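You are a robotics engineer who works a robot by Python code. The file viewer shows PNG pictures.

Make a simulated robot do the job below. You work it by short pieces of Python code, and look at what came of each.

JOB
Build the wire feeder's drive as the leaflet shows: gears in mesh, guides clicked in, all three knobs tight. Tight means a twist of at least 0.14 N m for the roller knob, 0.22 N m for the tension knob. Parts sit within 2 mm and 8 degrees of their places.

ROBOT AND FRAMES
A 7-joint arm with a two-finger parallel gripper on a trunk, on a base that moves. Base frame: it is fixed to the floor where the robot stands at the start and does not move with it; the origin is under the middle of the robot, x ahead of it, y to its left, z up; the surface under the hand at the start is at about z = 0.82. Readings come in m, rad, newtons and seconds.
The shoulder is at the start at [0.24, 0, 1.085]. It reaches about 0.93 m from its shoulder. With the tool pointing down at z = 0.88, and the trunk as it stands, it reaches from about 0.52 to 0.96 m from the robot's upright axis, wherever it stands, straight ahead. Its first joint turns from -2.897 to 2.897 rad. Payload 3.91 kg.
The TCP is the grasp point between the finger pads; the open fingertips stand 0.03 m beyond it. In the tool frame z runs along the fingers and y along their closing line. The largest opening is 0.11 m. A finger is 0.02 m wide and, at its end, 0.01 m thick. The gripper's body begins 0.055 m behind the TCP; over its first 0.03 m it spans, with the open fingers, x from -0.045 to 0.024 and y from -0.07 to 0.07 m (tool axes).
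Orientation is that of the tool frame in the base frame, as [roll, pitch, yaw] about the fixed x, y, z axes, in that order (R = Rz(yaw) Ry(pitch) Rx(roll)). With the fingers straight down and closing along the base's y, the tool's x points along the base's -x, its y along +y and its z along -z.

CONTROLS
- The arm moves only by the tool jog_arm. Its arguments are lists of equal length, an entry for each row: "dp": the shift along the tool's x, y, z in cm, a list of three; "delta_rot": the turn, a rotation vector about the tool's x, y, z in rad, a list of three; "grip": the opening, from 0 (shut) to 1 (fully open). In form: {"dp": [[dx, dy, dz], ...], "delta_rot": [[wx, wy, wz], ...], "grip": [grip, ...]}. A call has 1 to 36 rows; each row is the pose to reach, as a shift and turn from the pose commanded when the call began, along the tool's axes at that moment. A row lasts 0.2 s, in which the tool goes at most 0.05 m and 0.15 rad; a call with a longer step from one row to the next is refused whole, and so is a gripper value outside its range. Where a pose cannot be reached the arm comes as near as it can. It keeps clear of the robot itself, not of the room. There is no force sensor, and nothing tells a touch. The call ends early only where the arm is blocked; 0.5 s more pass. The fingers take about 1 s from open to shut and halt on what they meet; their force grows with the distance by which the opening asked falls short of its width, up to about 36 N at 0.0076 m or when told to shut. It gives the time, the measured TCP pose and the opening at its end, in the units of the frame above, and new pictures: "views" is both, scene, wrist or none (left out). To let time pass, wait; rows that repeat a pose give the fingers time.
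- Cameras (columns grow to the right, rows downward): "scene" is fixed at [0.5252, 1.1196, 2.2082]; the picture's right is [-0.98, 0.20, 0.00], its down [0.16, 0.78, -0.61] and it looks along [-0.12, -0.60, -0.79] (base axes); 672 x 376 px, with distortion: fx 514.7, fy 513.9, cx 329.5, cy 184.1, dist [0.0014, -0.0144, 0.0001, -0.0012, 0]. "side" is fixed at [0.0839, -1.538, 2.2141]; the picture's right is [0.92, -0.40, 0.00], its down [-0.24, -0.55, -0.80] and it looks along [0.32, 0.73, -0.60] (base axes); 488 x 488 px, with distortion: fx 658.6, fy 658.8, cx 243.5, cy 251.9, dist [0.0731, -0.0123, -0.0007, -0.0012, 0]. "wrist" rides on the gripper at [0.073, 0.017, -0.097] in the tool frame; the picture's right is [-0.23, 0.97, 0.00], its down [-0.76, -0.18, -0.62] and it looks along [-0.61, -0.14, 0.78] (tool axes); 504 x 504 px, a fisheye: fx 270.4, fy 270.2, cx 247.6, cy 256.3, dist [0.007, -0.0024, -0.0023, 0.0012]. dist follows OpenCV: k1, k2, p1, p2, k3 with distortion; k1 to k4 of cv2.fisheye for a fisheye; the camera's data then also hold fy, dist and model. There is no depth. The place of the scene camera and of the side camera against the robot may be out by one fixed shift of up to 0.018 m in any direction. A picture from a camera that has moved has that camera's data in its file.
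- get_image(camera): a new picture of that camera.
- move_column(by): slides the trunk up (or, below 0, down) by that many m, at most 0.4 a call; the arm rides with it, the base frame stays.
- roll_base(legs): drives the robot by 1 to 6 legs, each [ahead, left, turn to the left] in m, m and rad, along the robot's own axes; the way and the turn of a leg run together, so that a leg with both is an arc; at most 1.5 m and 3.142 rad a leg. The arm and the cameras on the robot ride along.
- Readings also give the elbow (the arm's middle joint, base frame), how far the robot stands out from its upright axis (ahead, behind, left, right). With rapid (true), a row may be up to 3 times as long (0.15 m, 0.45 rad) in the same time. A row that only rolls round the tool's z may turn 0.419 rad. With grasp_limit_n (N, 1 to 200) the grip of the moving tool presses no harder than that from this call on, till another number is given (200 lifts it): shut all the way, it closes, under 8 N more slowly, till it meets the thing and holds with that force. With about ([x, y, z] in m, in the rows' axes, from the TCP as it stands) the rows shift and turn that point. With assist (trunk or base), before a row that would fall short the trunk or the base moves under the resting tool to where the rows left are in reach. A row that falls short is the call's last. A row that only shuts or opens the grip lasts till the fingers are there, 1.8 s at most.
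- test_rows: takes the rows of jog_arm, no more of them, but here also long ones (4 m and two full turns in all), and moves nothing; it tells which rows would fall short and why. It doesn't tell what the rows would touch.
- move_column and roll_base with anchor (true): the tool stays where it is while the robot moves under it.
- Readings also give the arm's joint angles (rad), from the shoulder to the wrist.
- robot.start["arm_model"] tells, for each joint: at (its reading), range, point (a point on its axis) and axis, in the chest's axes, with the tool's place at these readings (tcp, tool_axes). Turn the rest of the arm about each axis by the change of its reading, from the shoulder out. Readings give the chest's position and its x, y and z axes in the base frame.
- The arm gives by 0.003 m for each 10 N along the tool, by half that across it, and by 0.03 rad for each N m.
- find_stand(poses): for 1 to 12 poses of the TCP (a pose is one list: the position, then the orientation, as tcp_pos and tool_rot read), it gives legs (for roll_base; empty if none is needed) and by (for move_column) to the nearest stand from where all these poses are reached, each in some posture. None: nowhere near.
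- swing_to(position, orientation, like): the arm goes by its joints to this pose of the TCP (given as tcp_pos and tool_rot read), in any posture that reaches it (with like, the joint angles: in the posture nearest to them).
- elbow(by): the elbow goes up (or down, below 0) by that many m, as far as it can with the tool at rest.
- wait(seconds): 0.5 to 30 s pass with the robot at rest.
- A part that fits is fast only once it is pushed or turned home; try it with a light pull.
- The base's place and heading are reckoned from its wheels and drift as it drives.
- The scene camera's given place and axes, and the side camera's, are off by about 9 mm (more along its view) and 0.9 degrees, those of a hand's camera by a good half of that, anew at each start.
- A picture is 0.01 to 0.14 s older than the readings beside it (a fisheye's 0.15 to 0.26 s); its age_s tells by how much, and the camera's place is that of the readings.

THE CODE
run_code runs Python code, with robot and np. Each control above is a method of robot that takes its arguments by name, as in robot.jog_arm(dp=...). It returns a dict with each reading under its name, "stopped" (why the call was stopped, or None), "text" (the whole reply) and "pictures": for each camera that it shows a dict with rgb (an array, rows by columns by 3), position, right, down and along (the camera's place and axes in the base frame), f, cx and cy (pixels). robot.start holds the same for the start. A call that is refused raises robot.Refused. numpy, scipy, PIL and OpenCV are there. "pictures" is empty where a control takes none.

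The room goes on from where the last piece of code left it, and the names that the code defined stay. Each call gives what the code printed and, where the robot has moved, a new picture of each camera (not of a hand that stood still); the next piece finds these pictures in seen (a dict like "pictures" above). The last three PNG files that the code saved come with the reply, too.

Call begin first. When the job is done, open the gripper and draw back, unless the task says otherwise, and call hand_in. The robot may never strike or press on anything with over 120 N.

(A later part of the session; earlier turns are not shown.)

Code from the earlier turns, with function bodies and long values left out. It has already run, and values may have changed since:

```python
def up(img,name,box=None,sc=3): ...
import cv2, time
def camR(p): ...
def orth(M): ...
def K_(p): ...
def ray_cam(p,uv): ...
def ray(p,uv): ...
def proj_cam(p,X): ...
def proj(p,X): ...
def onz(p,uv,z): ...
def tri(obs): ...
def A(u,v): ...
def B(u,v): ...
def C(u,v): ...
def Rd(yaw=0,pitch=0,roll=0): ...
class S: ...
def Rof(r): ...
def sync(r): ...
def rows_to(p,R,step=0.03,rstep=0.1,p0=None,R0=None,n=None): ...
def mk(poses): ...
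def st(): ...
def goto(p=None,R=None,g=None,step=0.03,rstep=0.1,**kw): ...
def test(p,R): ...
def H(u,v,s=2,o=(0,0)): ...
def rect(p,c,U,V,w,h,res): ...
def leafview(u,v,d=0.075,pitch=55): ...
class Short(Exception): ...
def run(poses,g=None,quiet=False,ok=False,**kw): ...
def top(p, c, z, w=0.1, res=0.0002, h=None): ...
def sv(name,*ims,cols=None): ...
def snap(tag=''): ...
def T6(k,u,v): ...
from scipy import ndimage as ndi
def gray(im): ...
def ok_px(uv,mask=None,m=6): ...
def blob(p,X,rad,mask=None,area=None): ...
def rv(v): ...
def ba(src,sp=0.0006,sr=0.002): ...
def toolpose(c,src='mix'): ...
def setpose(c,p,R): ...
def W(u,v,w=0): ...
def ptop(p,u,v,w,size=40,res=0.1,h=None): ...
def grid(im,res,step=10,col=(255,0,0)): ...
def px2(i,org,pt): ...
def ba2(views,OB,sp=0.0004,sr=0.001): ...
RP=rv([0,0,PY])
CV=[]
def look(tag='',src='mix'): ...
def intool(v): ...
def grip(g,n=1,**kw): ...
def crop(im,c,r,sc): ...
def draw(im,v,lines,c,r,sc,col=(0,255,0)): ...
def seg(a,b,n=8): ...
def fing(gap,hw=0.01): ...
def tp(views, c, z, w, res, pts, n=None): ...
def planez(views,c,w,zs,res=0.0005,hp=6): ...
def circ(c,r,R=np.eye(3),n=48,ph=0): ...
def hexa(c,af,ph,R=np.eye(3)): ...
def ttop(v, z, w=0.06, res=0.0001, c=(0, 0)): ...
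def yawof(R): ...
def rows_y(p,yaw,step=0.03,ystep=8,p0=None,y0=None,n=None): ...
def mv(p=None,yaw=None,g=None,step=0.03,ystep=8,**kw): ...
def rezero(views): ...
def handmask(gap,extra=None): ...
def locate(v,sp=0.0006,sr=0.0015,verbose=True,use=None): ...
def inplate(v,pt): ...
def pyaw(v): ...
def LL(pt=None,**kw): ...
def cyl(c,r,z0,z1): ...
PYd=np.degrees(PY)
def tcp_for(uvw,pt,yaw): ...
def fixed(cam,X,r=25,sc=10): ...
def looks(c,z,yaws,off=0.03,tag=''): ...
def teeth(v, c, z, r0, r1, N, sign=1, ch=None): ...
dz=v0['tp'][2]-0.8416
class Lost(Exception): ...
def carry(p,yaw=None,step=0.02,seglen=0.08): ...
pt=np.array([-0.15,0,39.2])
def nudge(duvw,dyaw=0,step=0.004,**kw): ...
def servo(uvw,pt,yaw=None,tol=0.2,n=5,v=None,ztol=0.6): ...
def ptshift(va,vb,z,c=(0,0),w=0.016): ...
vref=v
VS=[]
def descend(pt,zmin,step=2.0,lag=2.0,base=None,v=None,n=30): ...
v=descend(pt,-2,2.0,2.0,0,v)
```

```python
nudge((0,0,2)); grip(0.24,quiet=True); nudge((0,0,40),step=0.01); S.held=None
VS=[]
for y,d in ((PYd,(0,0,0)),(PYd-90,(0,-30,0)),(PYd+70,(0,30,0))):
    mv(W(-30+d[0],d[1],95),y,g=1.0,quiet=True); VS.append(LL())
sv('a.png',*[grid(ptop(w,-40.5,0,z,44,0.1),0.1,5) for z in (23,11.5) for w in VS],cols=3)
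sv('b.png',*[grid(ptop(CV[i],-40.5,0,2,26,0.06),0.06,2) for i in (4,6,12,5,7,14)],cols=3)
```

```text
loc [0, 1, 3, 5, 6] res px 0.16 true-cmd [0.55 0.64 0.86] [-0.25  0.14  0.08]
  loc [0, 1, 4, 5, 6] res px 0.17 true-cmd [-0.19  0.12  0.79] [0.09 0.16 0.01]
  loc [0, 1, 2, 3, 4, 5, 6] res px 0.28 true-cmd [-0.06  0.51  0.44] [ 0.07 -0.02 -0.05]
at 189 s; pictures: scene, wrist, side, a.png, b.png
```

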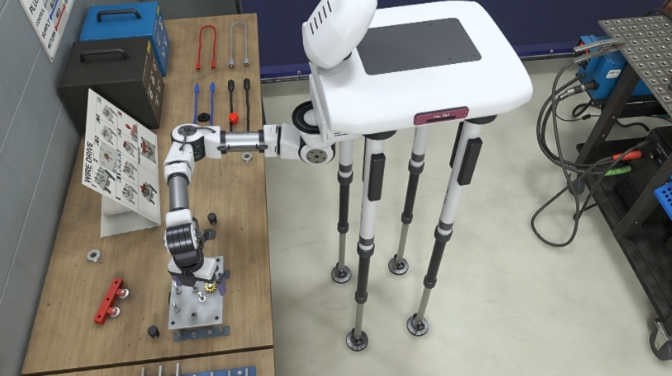

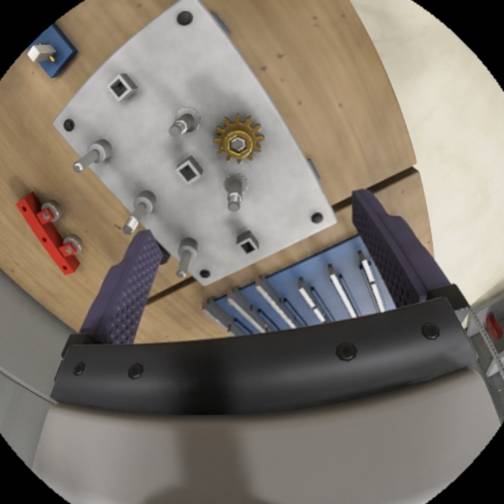

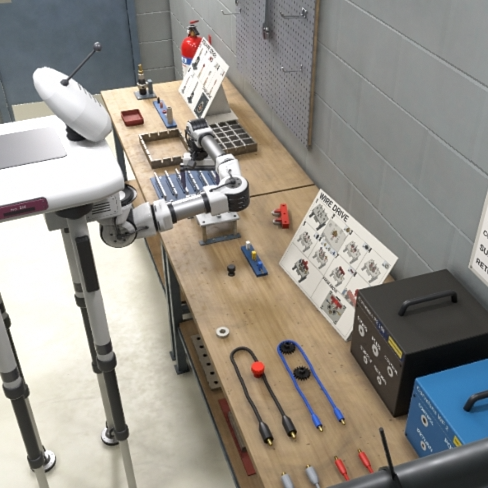

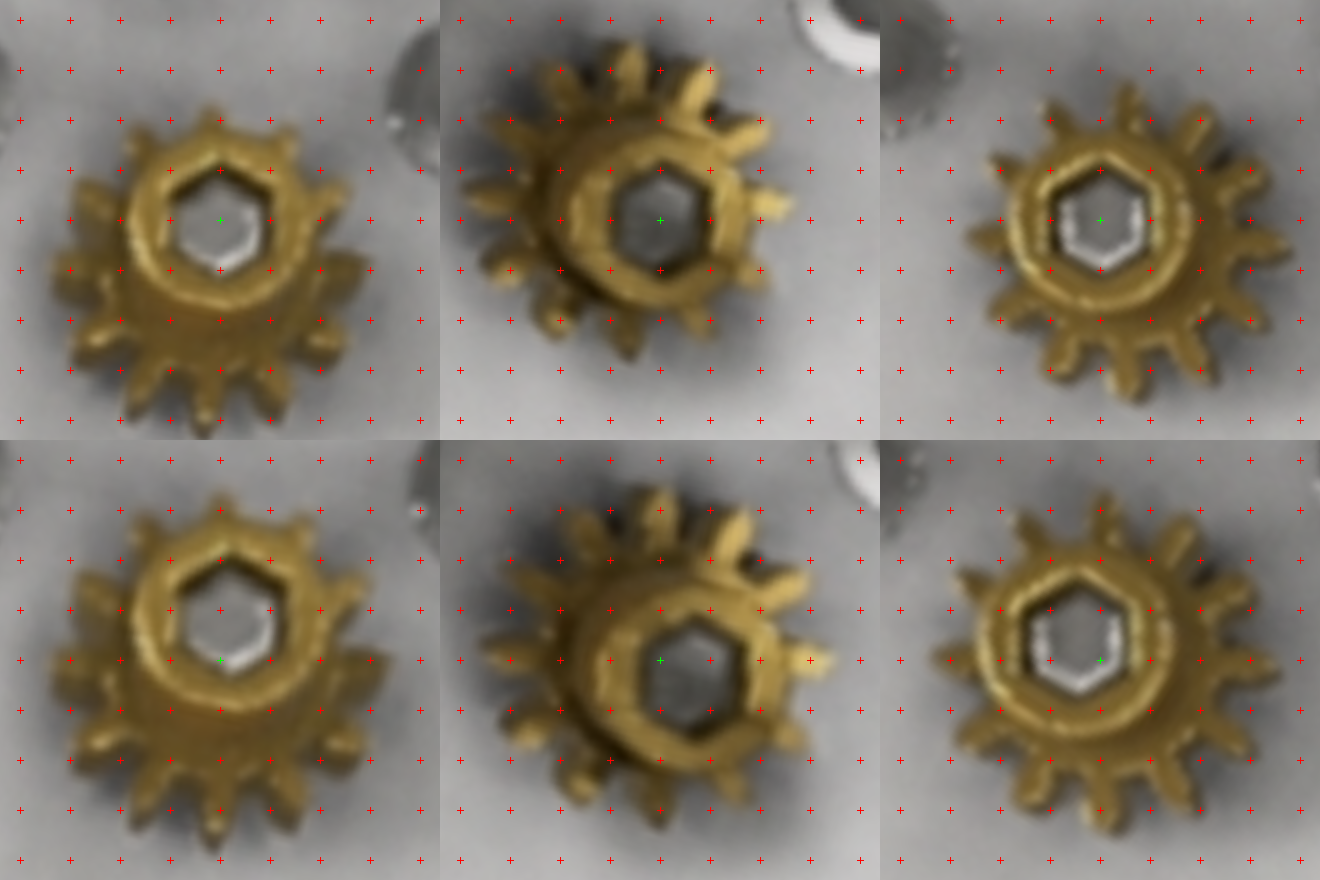

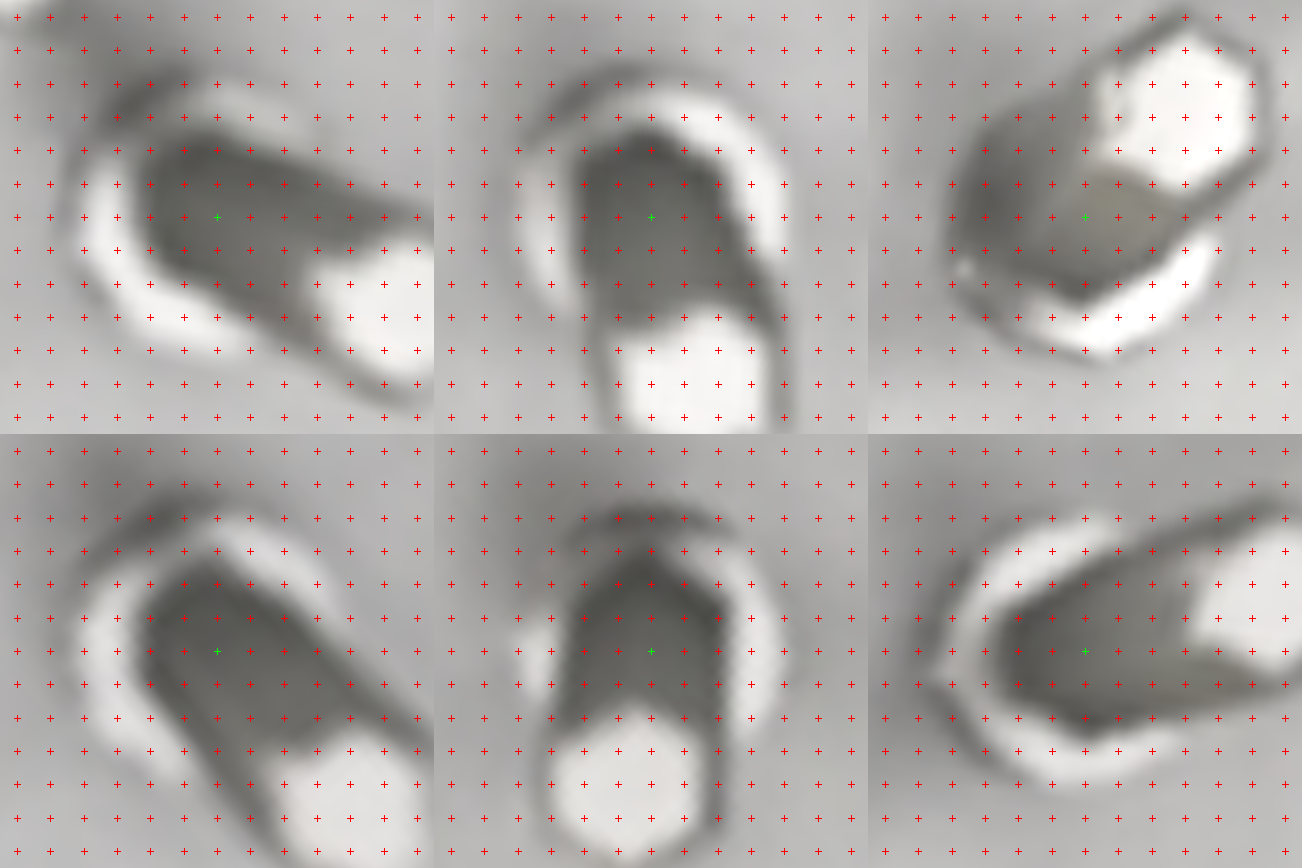

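```python
mv(W(-40,0,130),PYd,quiet=True)
mv([0.72,-0.15,1.02],-30,step=0.04,quiet=True)
gA=np.array([0.72,-0.325])
mv([0.72,-0.3,0.96],-50,quiet=True)
VA=looks(gA,0.90,[-50,-140,-230])
sv('a.png',*[grid(top(v,gA,0.84,0.08,0.00016),0.16) for v in VA])
sv('b.png',*[v['rgb'] for v in VA])
```

```text
t198 tcp [ 0.7398 -0.3462  0.8997] err mm [ 0.5  1.8 -0.3] deg [0.11 0.05 0.23] gap 0.1102 q [ 1.6   1.53 -1.56  1.51 -1.61  1.58 -2.36]
t201 tcp [ 0.6984 -0.3433  0.9009] err mm [1.4 1.  0.9] deg [-0.27 -0.   -0.12] gap 0.1102 q [ 1.72  1.5  -1.54  1.64 -1.64  1.6  -0.78]
t205 tcp [ 0.7019 -0.302   0.9011] err mm [1.2 0.  1.1] deg [-0.15 -0.   -0.02] gap 0.1102 q [ 1.72  1.49 -1.52  1.77 -1.65  1.64  0.91]
at 205 s; pictures: scene, wrist, side, a.png, b.png
```

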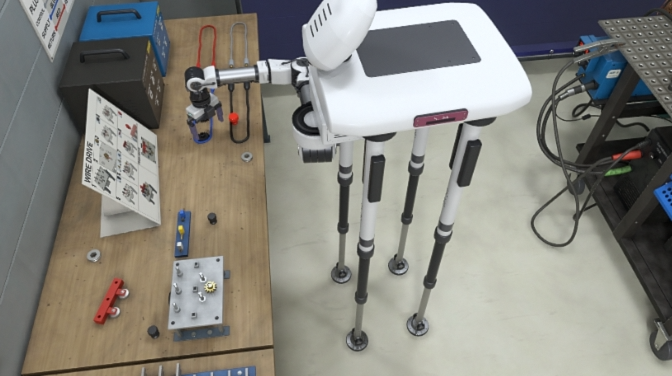

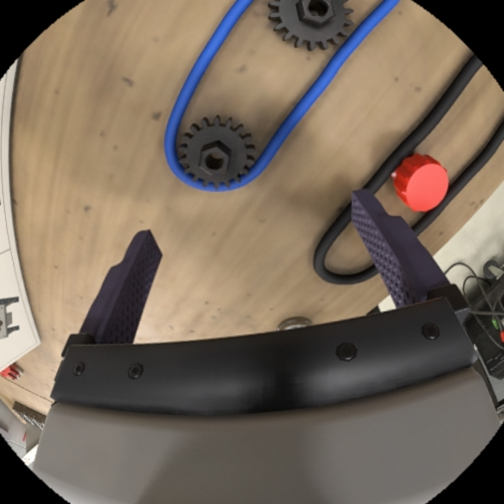

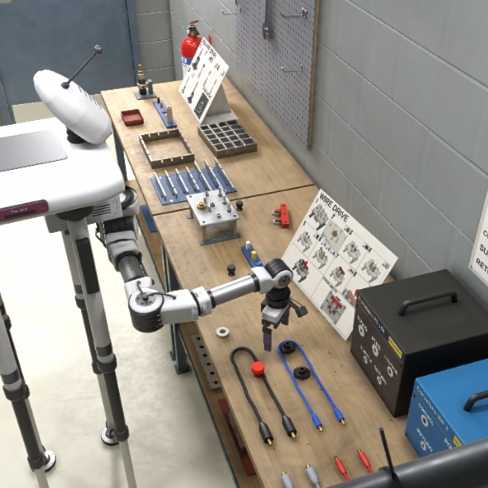

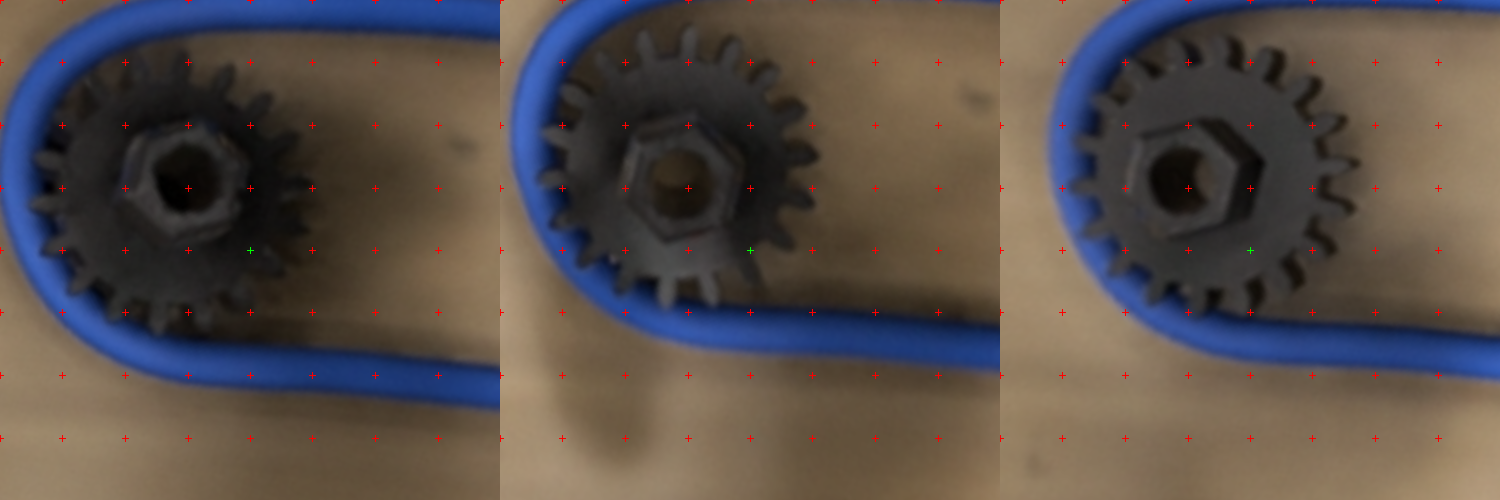

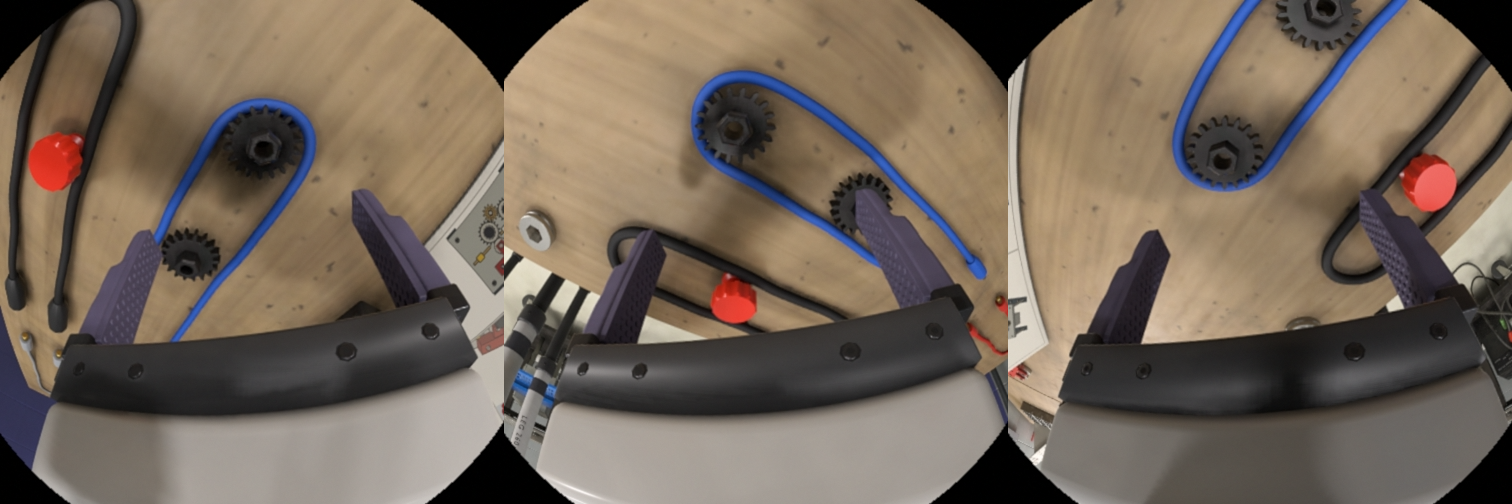

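```python
def gam(im,g=0.5,k=1.0): return np.clip(255*(im/255.*k)**g,0,255).astype(np.uint8)
X,e=tp(VA,gA,0.84,0.08,0.00016,[(187,177),(681,186),(1181,180)]); print(X,e); gA=X[:2]
for v in VA: print([ (N,np.round(teeth(v,gA,0.8305,0.0205,0.0235,N,-1),1)) for N in (17,18,19,20)])
sv('a.png',*[grid(gam(top(v,gA,z,0.056,0.00011),0.7,2.2),0.11,5) for z in (0.8415,0.8305) for v in VA],cols=3)
```

```text
[ 0.7311 -0.3143  0.842 ] [array([-0.2, -0.4]), array([ 1. , -0.3]), array([0. , 0.7])]
[(17, array([-2.4,  3. ])), (18, array([6.5, 1.4])), (19, array([-7.,  2.])), (20, array([-7.2,  0.3]))]
[(17, array([1.5, 2.9])), (18, array([3.6, 1.9])), (19, array([-8.4,  2.8])), (20, array([3.1, 0.7]))]
[(17, array([9.7, 2.5])), (18, array([5. , 4.6])), (19, array([3.6, 1. ])), (20, array([6.2, 3. ]))]
at 205 s; pictures: a.png
```

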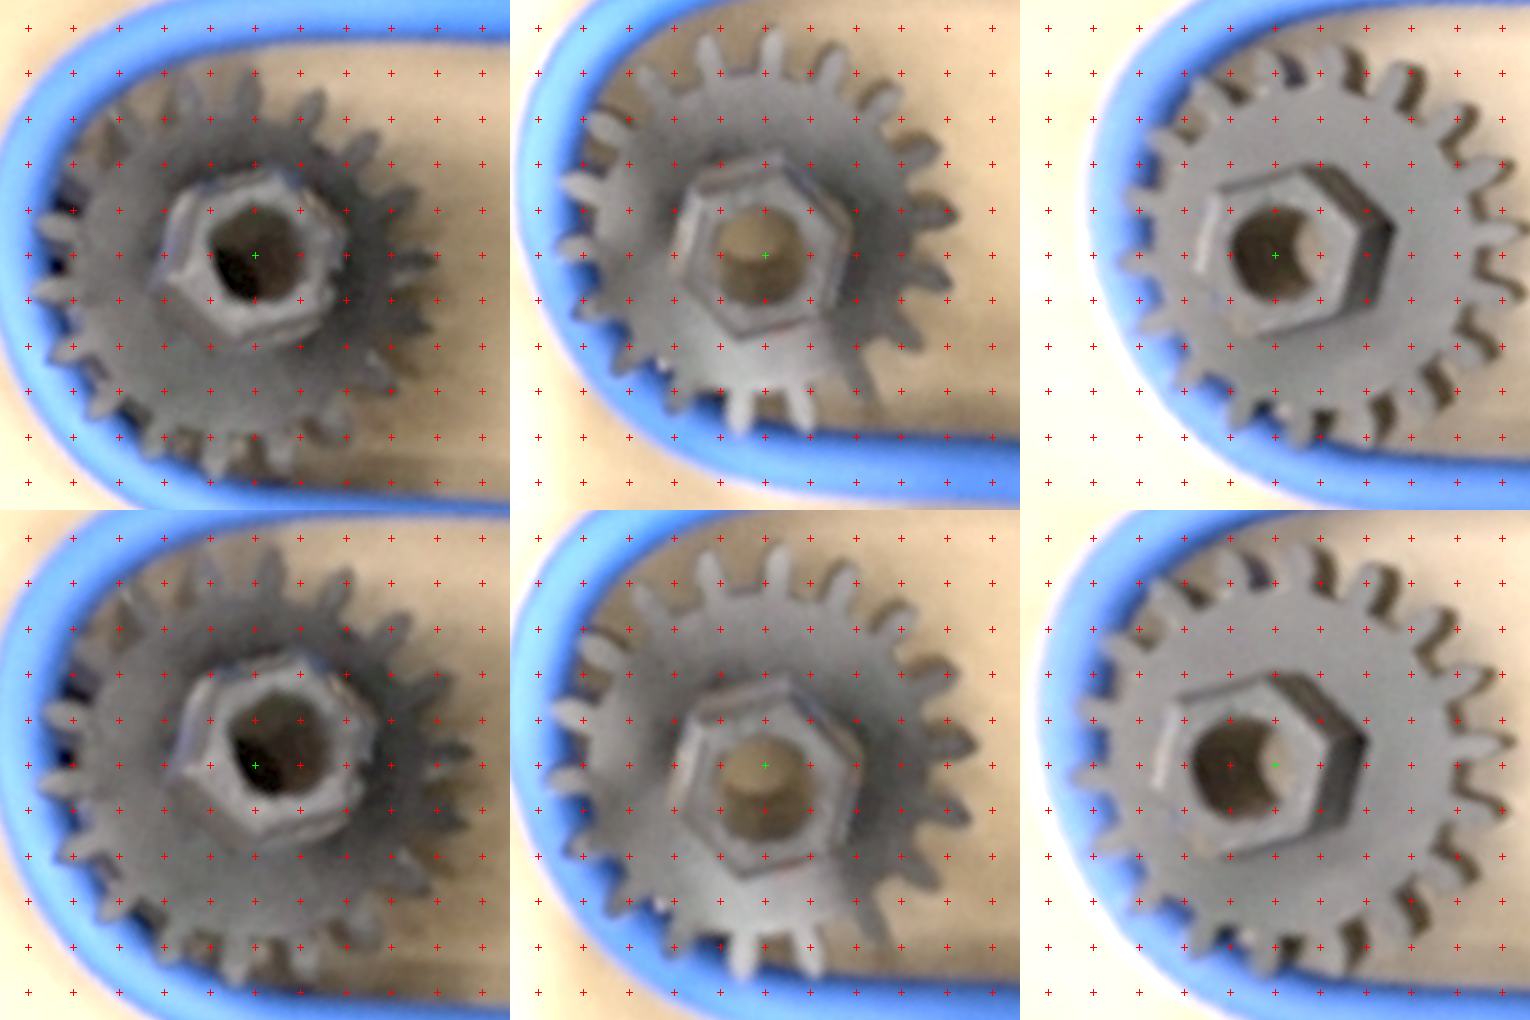

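```python
gA=np.array([0.7313,-0.3140])
mv([gA[0],gA[1],0.89],-75,g=0.30,quiet=True)
mv([gA[0],gA[1],0.8614],step=0.007); v=look(); print(v['tp'])
dz=v['tp'][2]-0.8415
sv('a.png',grid(gam(ttop(v,dz,0.06),0.7,2),0.1,5),grid(gam(ttop(v,dz+0.011,0.06),0.7,2),0.1,5))
```

```text
t211 tcp [ 0.7316 -0.3136  0.8631] err mm [0.3 0.4 1.7] deg [-0.13  0.06 -0.03] gap 0.0329 q [ 1.64  1.5  -1.62  1.64 -1.64  1.53 -1.83]
[ 0.7314 -0.3137  0.8623]
at 211 s; pictures: scene, wrist, side, a.png
```

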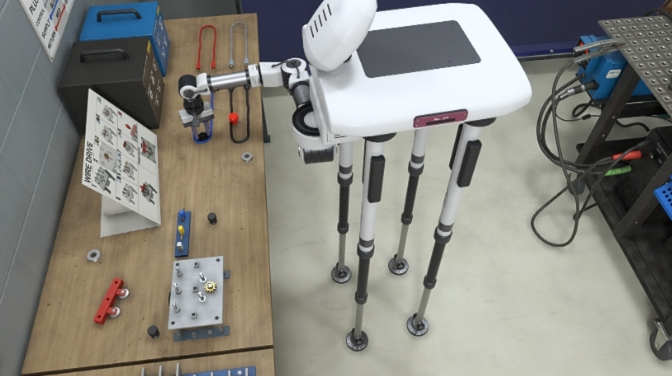

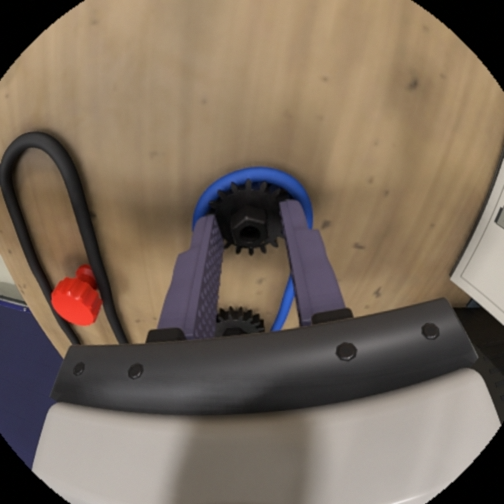

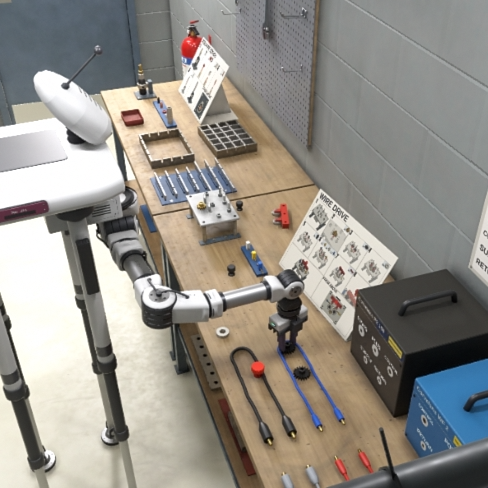

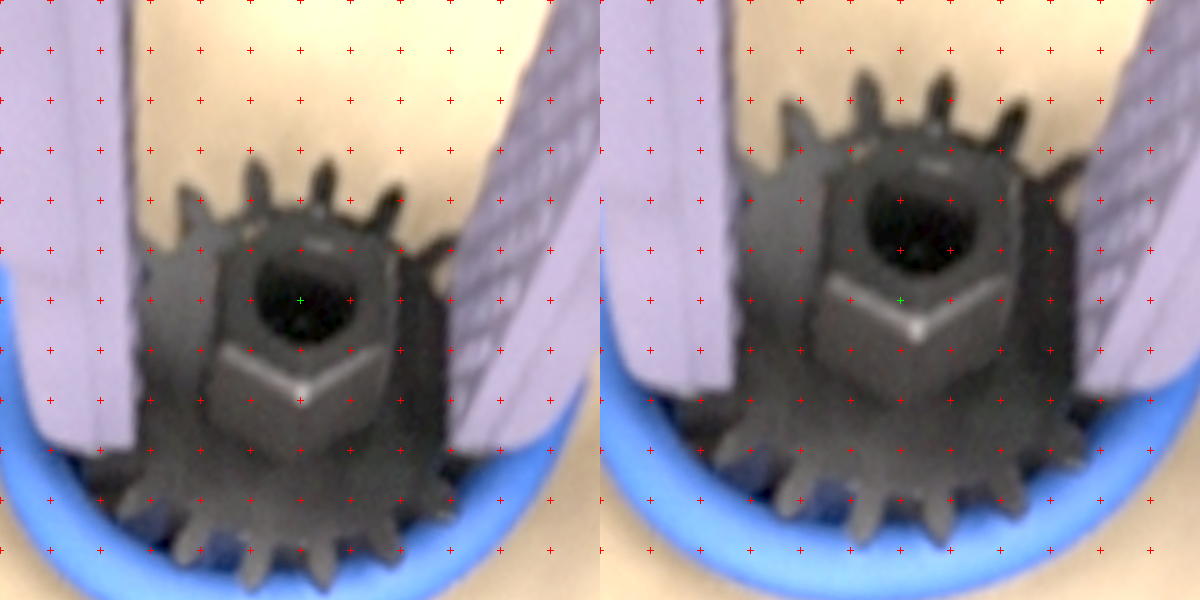

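```python
mv(S.p+[0,0,-0.0012]); grip(0.21,quiet=True); grip(0.0); v0=look(); print(v0['tp'])
carry(S.p+[0,0,0.012],step=0.003); v1=look()
carry(S.p+[0,0,0.015],step=0.005); v2=look()
dz=v0['tp'][2]-0.842
sv('a.png',*[grid(gam(ttop(w,z,0.056,0.00011),0.7,2),0.11,5) for z in (dz,dz+0.013) for w in (v0,v1,v2)],cols=3); print(dz)
```

```text
t212 tcp [ 0.7308 -0.3135  0.8622] err mm [-0.5  0.5  2. ] deg [-0.13  0.06 -0.03] gap 0.0329 q [ 1.64  1.5  -1.62  1.64 -1.65  1.52 -1.83]
t213 tcp [ 0.7308 -0.3136  0.8621] err mm [-0.5  0.4  1.9] deg [-0.13  0.06 -0.03] gap 0.0178 q [ 1.64  1.5  -1.62  1.64 -1.65  1.52 -1.83]
[ 0.7311 -0.3136  0.8609]
t214 tcp [ 0.7316 -0.3138  0.8739] err mm [0.3 0.2 1.7] deg [-0.13  0.06 -0.03] gap 0.0174 q [ 1.64  1.52 -1.61  1.64 -1.63  1.54 -1.83]
t216 tcp [ 0.7311 -0.3139  0.8892] err mm [-0.2  0.1  2. ] deg [-0.13  0.06 -0.03] gap 0.0174 q [ 1.64  1.54 -1.58  1.65 -1.61  1.56 -1.83]
0.01888456856361398
at 217 s; pictures: scene, wrist, side, a.png
```

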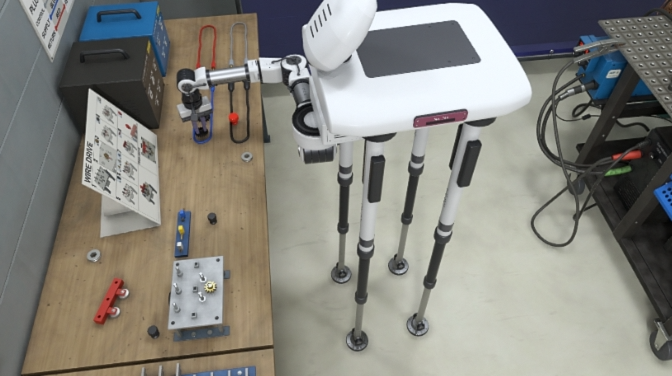

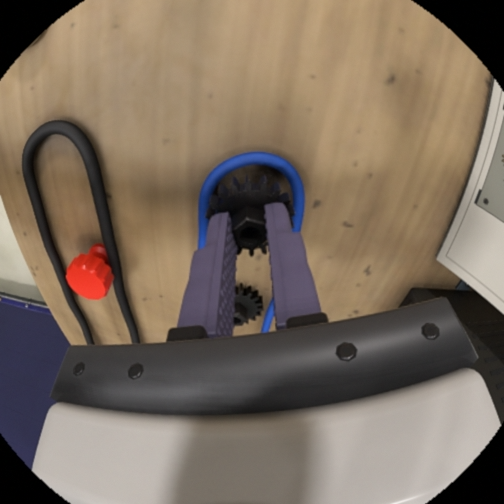

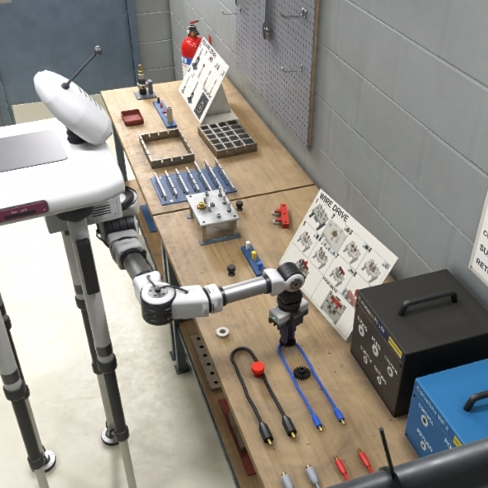

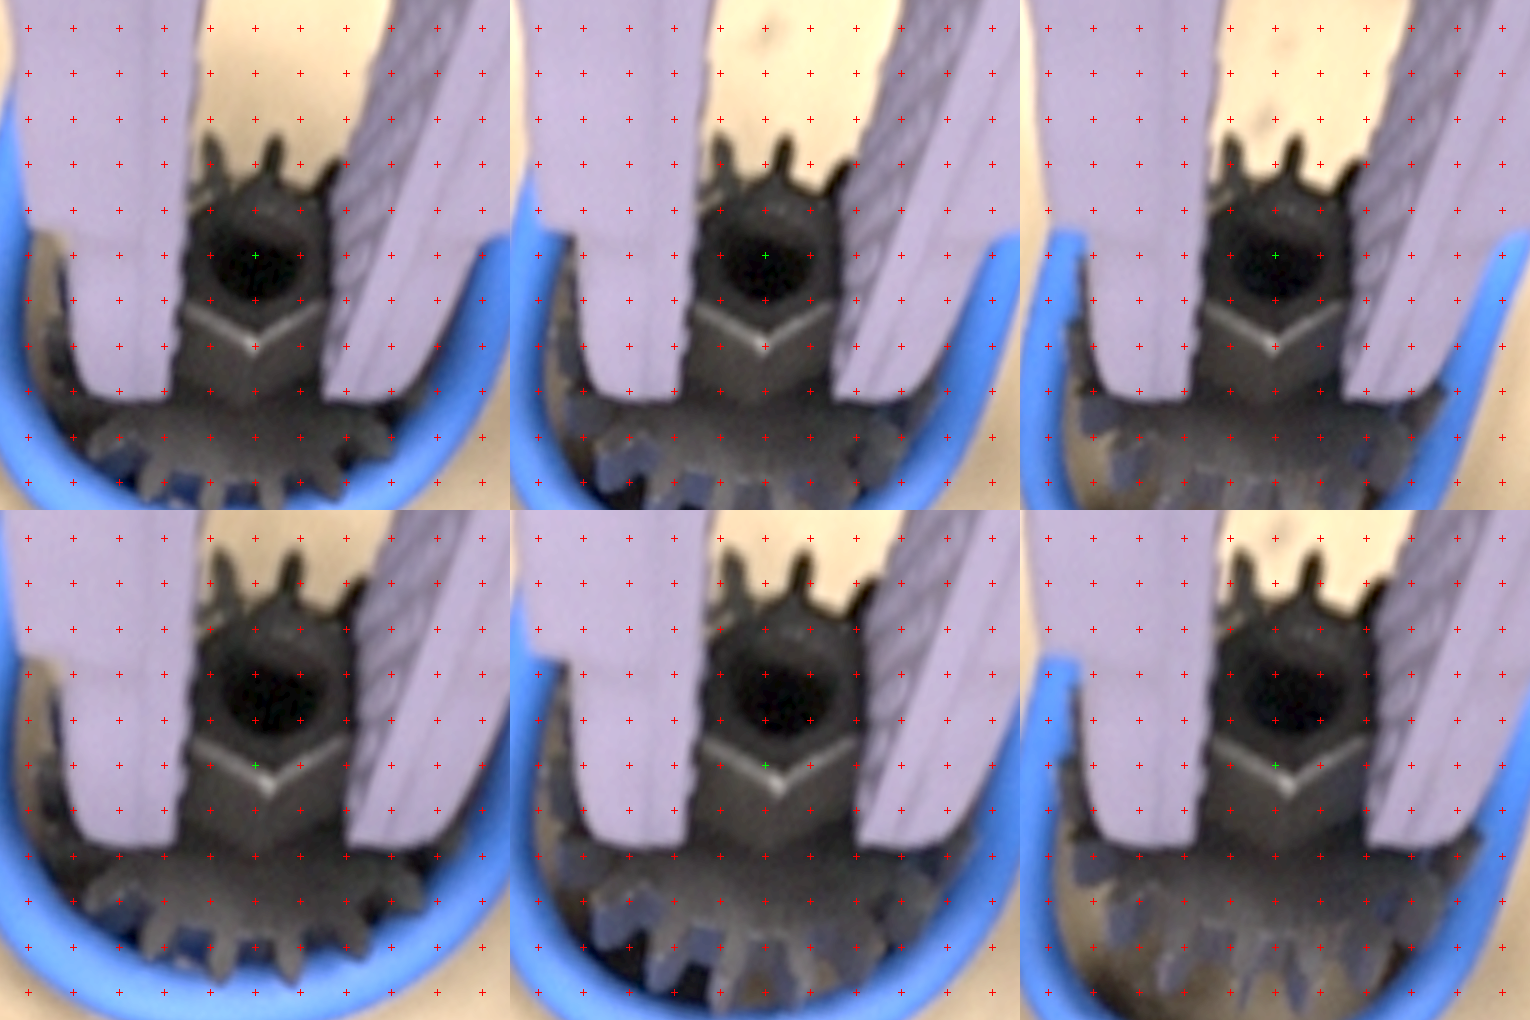

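```python
pt=np.array([0.1,-0.1,39.9]); S.held=[cyl((0,0),0.025,0.030,0.041)]
yawL=8.55
carry([0.70,-0.20,0.89],-40)
carry([0.665,0.0,0.90],PYd+yawL)
carry([0.655,0.19,0.90])
carry([0.66,0.21,1.005],step=0.012,seglen=0.04)
carry(tcp_for((-18,30,52),pt,PYd+yawL)); v=LL(pt)
nudge(np.array([-18,30,40])-inplate(v,pt)); v=servo((-18,30,39),pt,yawL,tol=0.5,n=3,ztol=1.2)
sv('a.png',crop(v['rgb'],(250,220),120,3),grid(gam(ttop(v,dz+0.013,0.072),0.7,1.5),0.1,5))
```

```text
t219 tcp [ 0.698  -0.1989  0.8906] err mm [-2.   1.1  0.6] deg [-0.13  0.26 -0.14] gap 0.0174 q [ 1.71  1.56 -1.59  2.03 -1.59  1.56 -2.12]
t222 tcp [0.6643 0.0013 0.9013] err mm [-0.7  1.3  1.3] deg [-0.15 -0.01 -0.21] gap 0.0174 q [ 1.48  1.55 -1.6   2.44 -1.61  1.57 -2.25]
t226 tcp [0.6545 0.1912 0.9   ] err mm [-0.5  1.2  0. ] deg [-0.14 -0.07  0.08] gap 0.0174 q [ 0.86  1.52 -1.6   2.44 -1.63  1.6  -1.63]
t230 tcp [0.66   0.2091 1.0063] err mm [ 0.  -0.9  1.3] deg [-0.2  -0.13  0.08] gap 0.0174 q [ 0.78  1.65 -1.31  2.37 -1.33  1.7  -1.6 ]
t233 tcp [0.7451 0.4035 1.0013] err mm [-0.7  1.1 -0.1] deg [-0.2  -0.07  0.08] gap 0.0174 q [ 0.2   1.69 -1.44  1.78 -1.43  1.67 -1.62]
  loc [0, 1, 2, 3, 4, 6] res px 0.12 true-cmd [-0.52  1.36  0.82] [-0.16 -0.08  0.1 ]
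  part at [-18.56  31.21  52.82] yaw 8.65 tilt [ 0.08 -0.16]
  loc [0, 1, 2, 3, 4, 6] res px 0.11 true-cmd [ 0.15  0.84 -0.17] [-0.13 -0.06  0.12]
  part at [-17.31  29.55  39.02] yaw 8.67 tilt [ 0.06 -0.13]
  loc [0, 1, 2, 3, 4, 6] res px 0.18 true-cmd [-0.13  0.64  0.45] [-0.17 -0.06  0.24]
  part at [-18.26  29.76  39.62] yaw 8.67 tilt [ 0.06 -0.17]
at 236 s; pictures: scene, wrist, side, a.png
```

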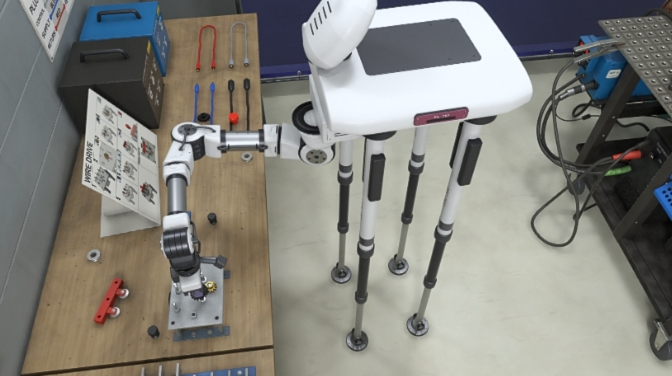

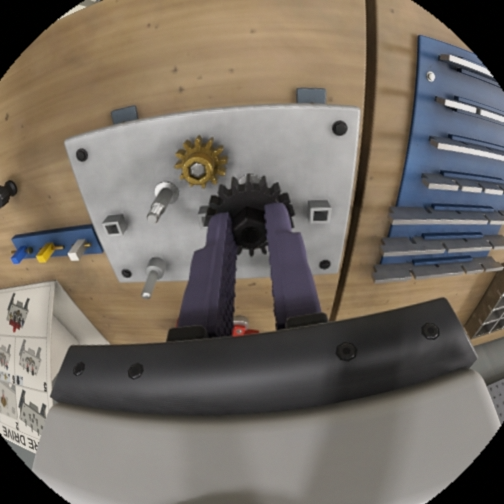

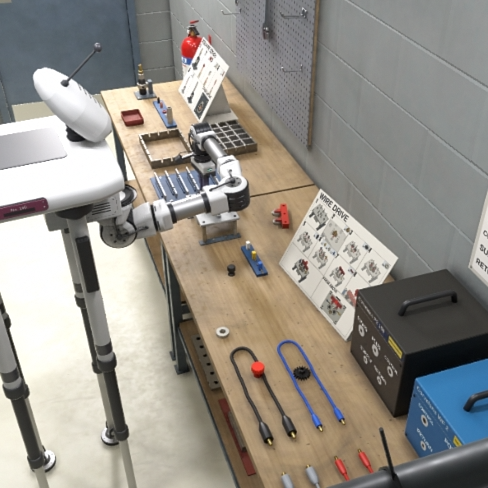

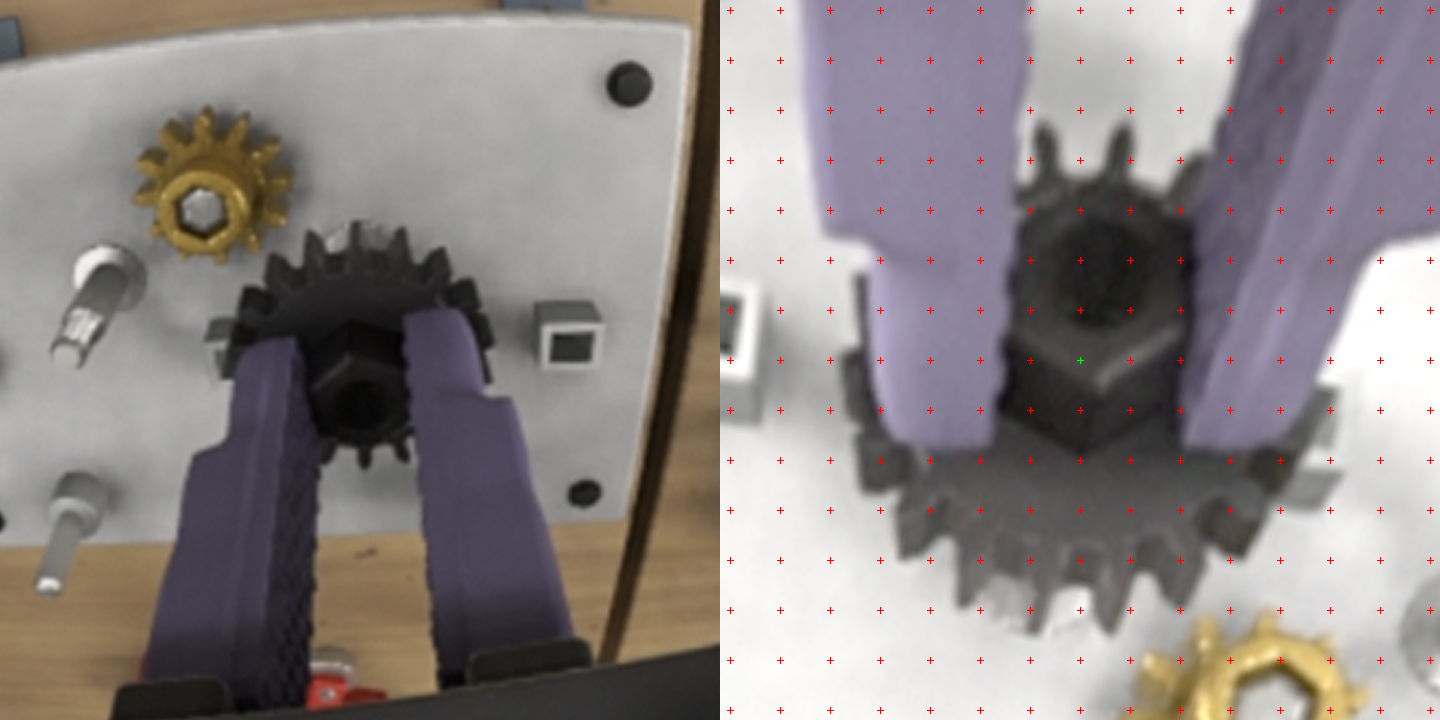

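```python
v=descend(pt,15,2.5,2.0,0.3,v)
sv('a.png',grid(gam(ptop(v,-28,15,inplate(v,pt)[2],70,0.1),0.7,1.5),0.1,5),grid(gam(ptop(v,-28,15,11.3,70,0.1),0.7,1.5),0.1,5))
```

```text
loc [0, 1, 2, 3, 4, 6] res px 0.12 true-cmd [-0.1   0.6   0.52] [-0.13 -0.05  0.24]
  part at [-18.24  29.75  37.18] yaw 8.67 tilt [ 0.05 -0.13]
  loc [0, 1, 2, 3, 4, 6] res px 0.13 true-cmd [-0.06  0.69  0.5 ] [-0.17 -0.07  0.24]
  part at [-18.19  29.81  34.67] yaw 8.67 tilt [ 0.07 -0.17]
  loc [0, 1, 2, 3, 4, 6] res px 0.09 true-cmd [-0.04  0.73  0.58] [-0.16 -0.06  0.24]
  part at [-18.18  29.86  32.25] yaw 8.67 tilt [ 0.06 -0.16]
  loc [0, 1, 2, 3, 4, 6] res px 0.16 true-cmd [-0.9   1.01  0.57] [-0.2  -0.03  0.21]
  part at [-19.08  30.03  29.73] yaw 8.64 tilt [ 0.03 -0.2 ]
  loc [0, 1, 3, 4, 6] res px 0.1 true-cmd [-0.97  0.99  0.68] [-0.16 -0.08  0.24]
  part at [-19.12  30.04  27.34] yaw 8.67 tilt [ 0.08 -0.16]
  loc [0, 1, 3, 4, 6] res px 0.19 true-cmd [-0.1   0.89  0.17] [-0.06  0.01  0.25]
  part at [-18.31  30.08  24.34] yaw 8.68 tilt [-0.01 -0.06]
  loc [0, 1, 3, 4, 6] res px 0.19 true-cmd [-0.14  0.95  0.06] [-0.11 -0.05  0.24]
  part at [-18.31  30.1   21.72] yaw 8.67 tilt [ 0.05 -0.11]
  loc [0, 1, 3, 4, 6] res px 0.15 true-cmd [-0.1   1.03 -0.04] [-0.17 -0.04  0.24]
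  part at [-18.28  30.14  19.13] yaw 8.66 tilt [ 0.04 -0.17]
  loc [0, 1, 3, 4, 6] res px 0.22 true-cmd [-0.12  1.01  0.03] [-0.16 -0.04  0.24]
  part at [-18.3   30.13  16.7 ] yaw 8.67 tilt [ 0.04 -0.16]
  loc [0, 1, 3, 4, 6] res px 0.15 true-cmd [-0.13  1.09  0.44] [-0.18 -0.02  0.24]
  part at [-18.32  30.19  14.61] yaw 8.67 tilt [ 0.02 -0.18]
at 246 s; pictures: scene, wrist, side, a.png
```

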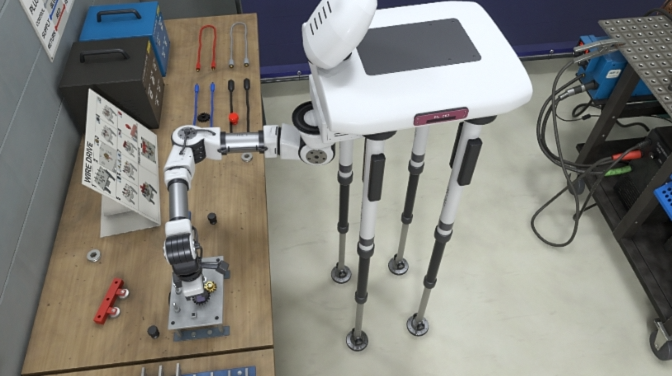

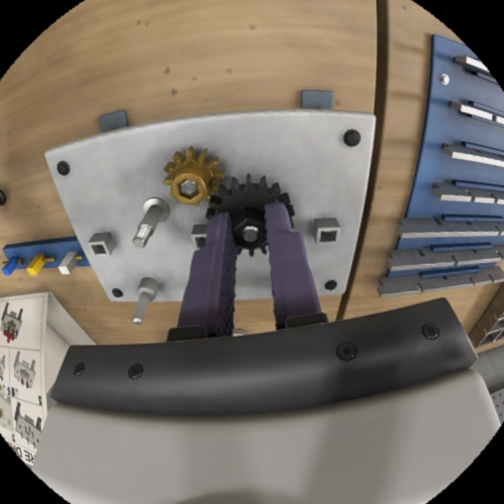

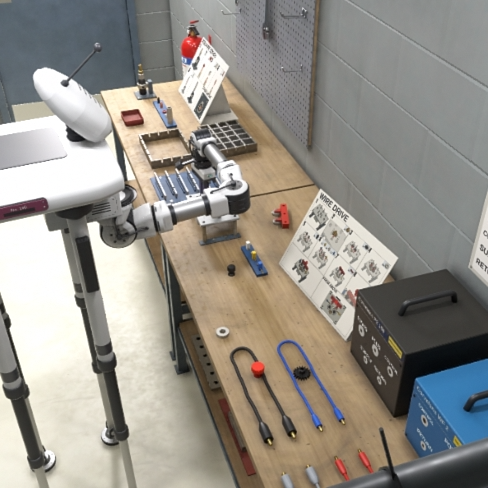

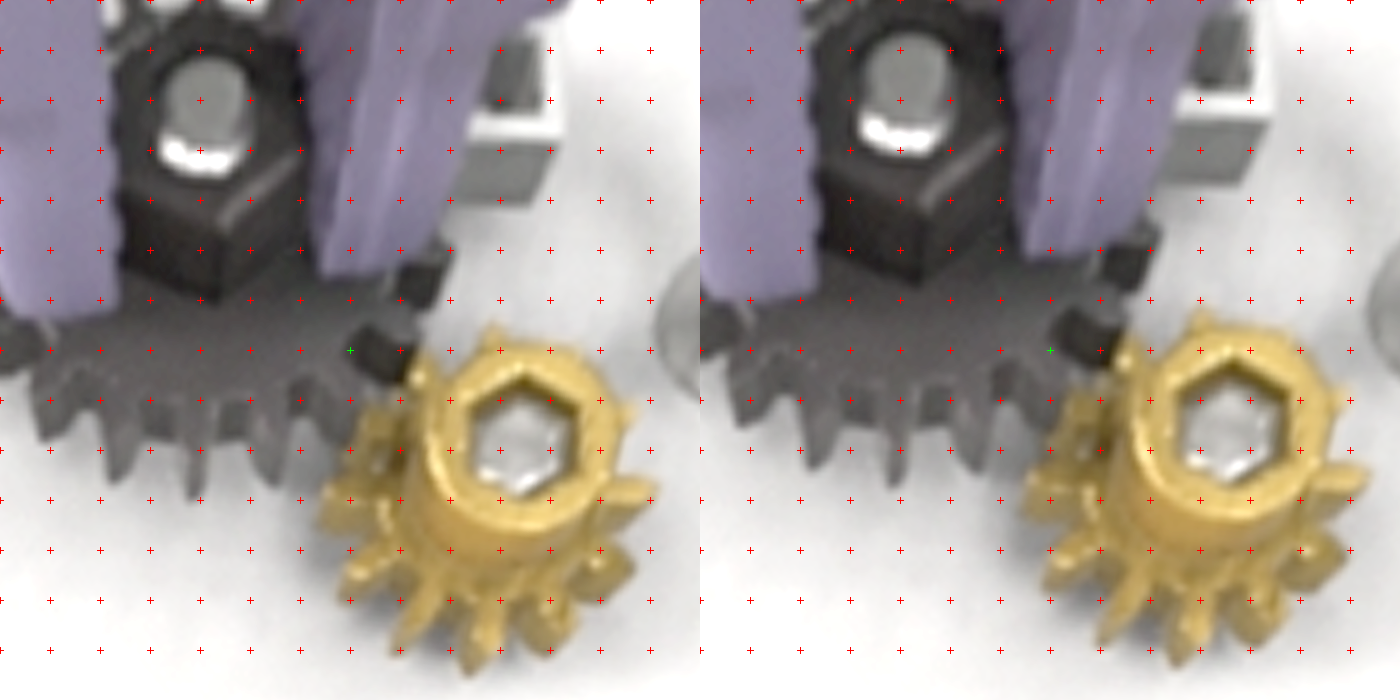

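```python
v=descend(pt,-2,2.0,2.0,0.3,v)
sv('a.png',grid(gam(ptop(v,-28,15,11.0,70,0.1),0.7,1.5),0.1,5),grid(gam(ttop(v,dz+0.013,0.07),0.7,1.5),0.1,5))
```

```text
loc [0, 1, 3, 4, 6] res px 0.23 true-cmd [-0.12  1.12 -0.04] [-0.2  -0.04  0.22]
  part at [-18.31  30.22  12.13] yaw 8.65 tilt [ 0.04 -0.2 ]
  loc [0, 1, 3, 4, 6] res px 0.24 true-cmd [-0.12  1.12  0.07] [-0.18 -0.04  0.23]
  part at [-18.3   30.23  10.24] yaw 8.66 tilt [ 0.04 -0.18]
  loc [0, 1, 3, 4, 6] res px 0.28 true-cmd [-0.09  1.13  0.  ] [-0.19  0.    0.21]
  part at [-18.31  30.23   8.17] yaw 8.64 tilt [-0.   -0.19]
  loc [0, 1, 3, 4, 6] res px 0.33 true-cmd [0.01 0.99 0.29] [-0.16  0.14  0.26]
  part at [-18.29  30.1    6.46] yaw 8.69 tilt [-0.14 -0.16]
  loc [0, 1, 3, 4, 6] res px 0.26 true-cmd [0.02 1.01 0.06] [-0.17  0.16  0.26]
  part at [-18.29  30.13   4.22] yaw 8.69 tilt [-0.16 -0.17]
  loc [0, 1, 3, 4, 6] res px 0.33 true-cmd [-0.08  1.13  1.66] [-0.28  0.01  0.2 ]
  part at [-18.29  30.16   3.83] yaw 8.63 tilt [-0.01 -0.28]
  loc [0, 1, 3, 4, 6] res px 0.24 true-cmd [-0.13  0.94  3.65] [-0.05 -0.07  0.23]
  part at [-18.29  30.13   3.81] yaw 8.65 tilt [ 0.07 -0.05]
  blocked
at 254 s; pictures: scene, wrist, side, a.png
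```

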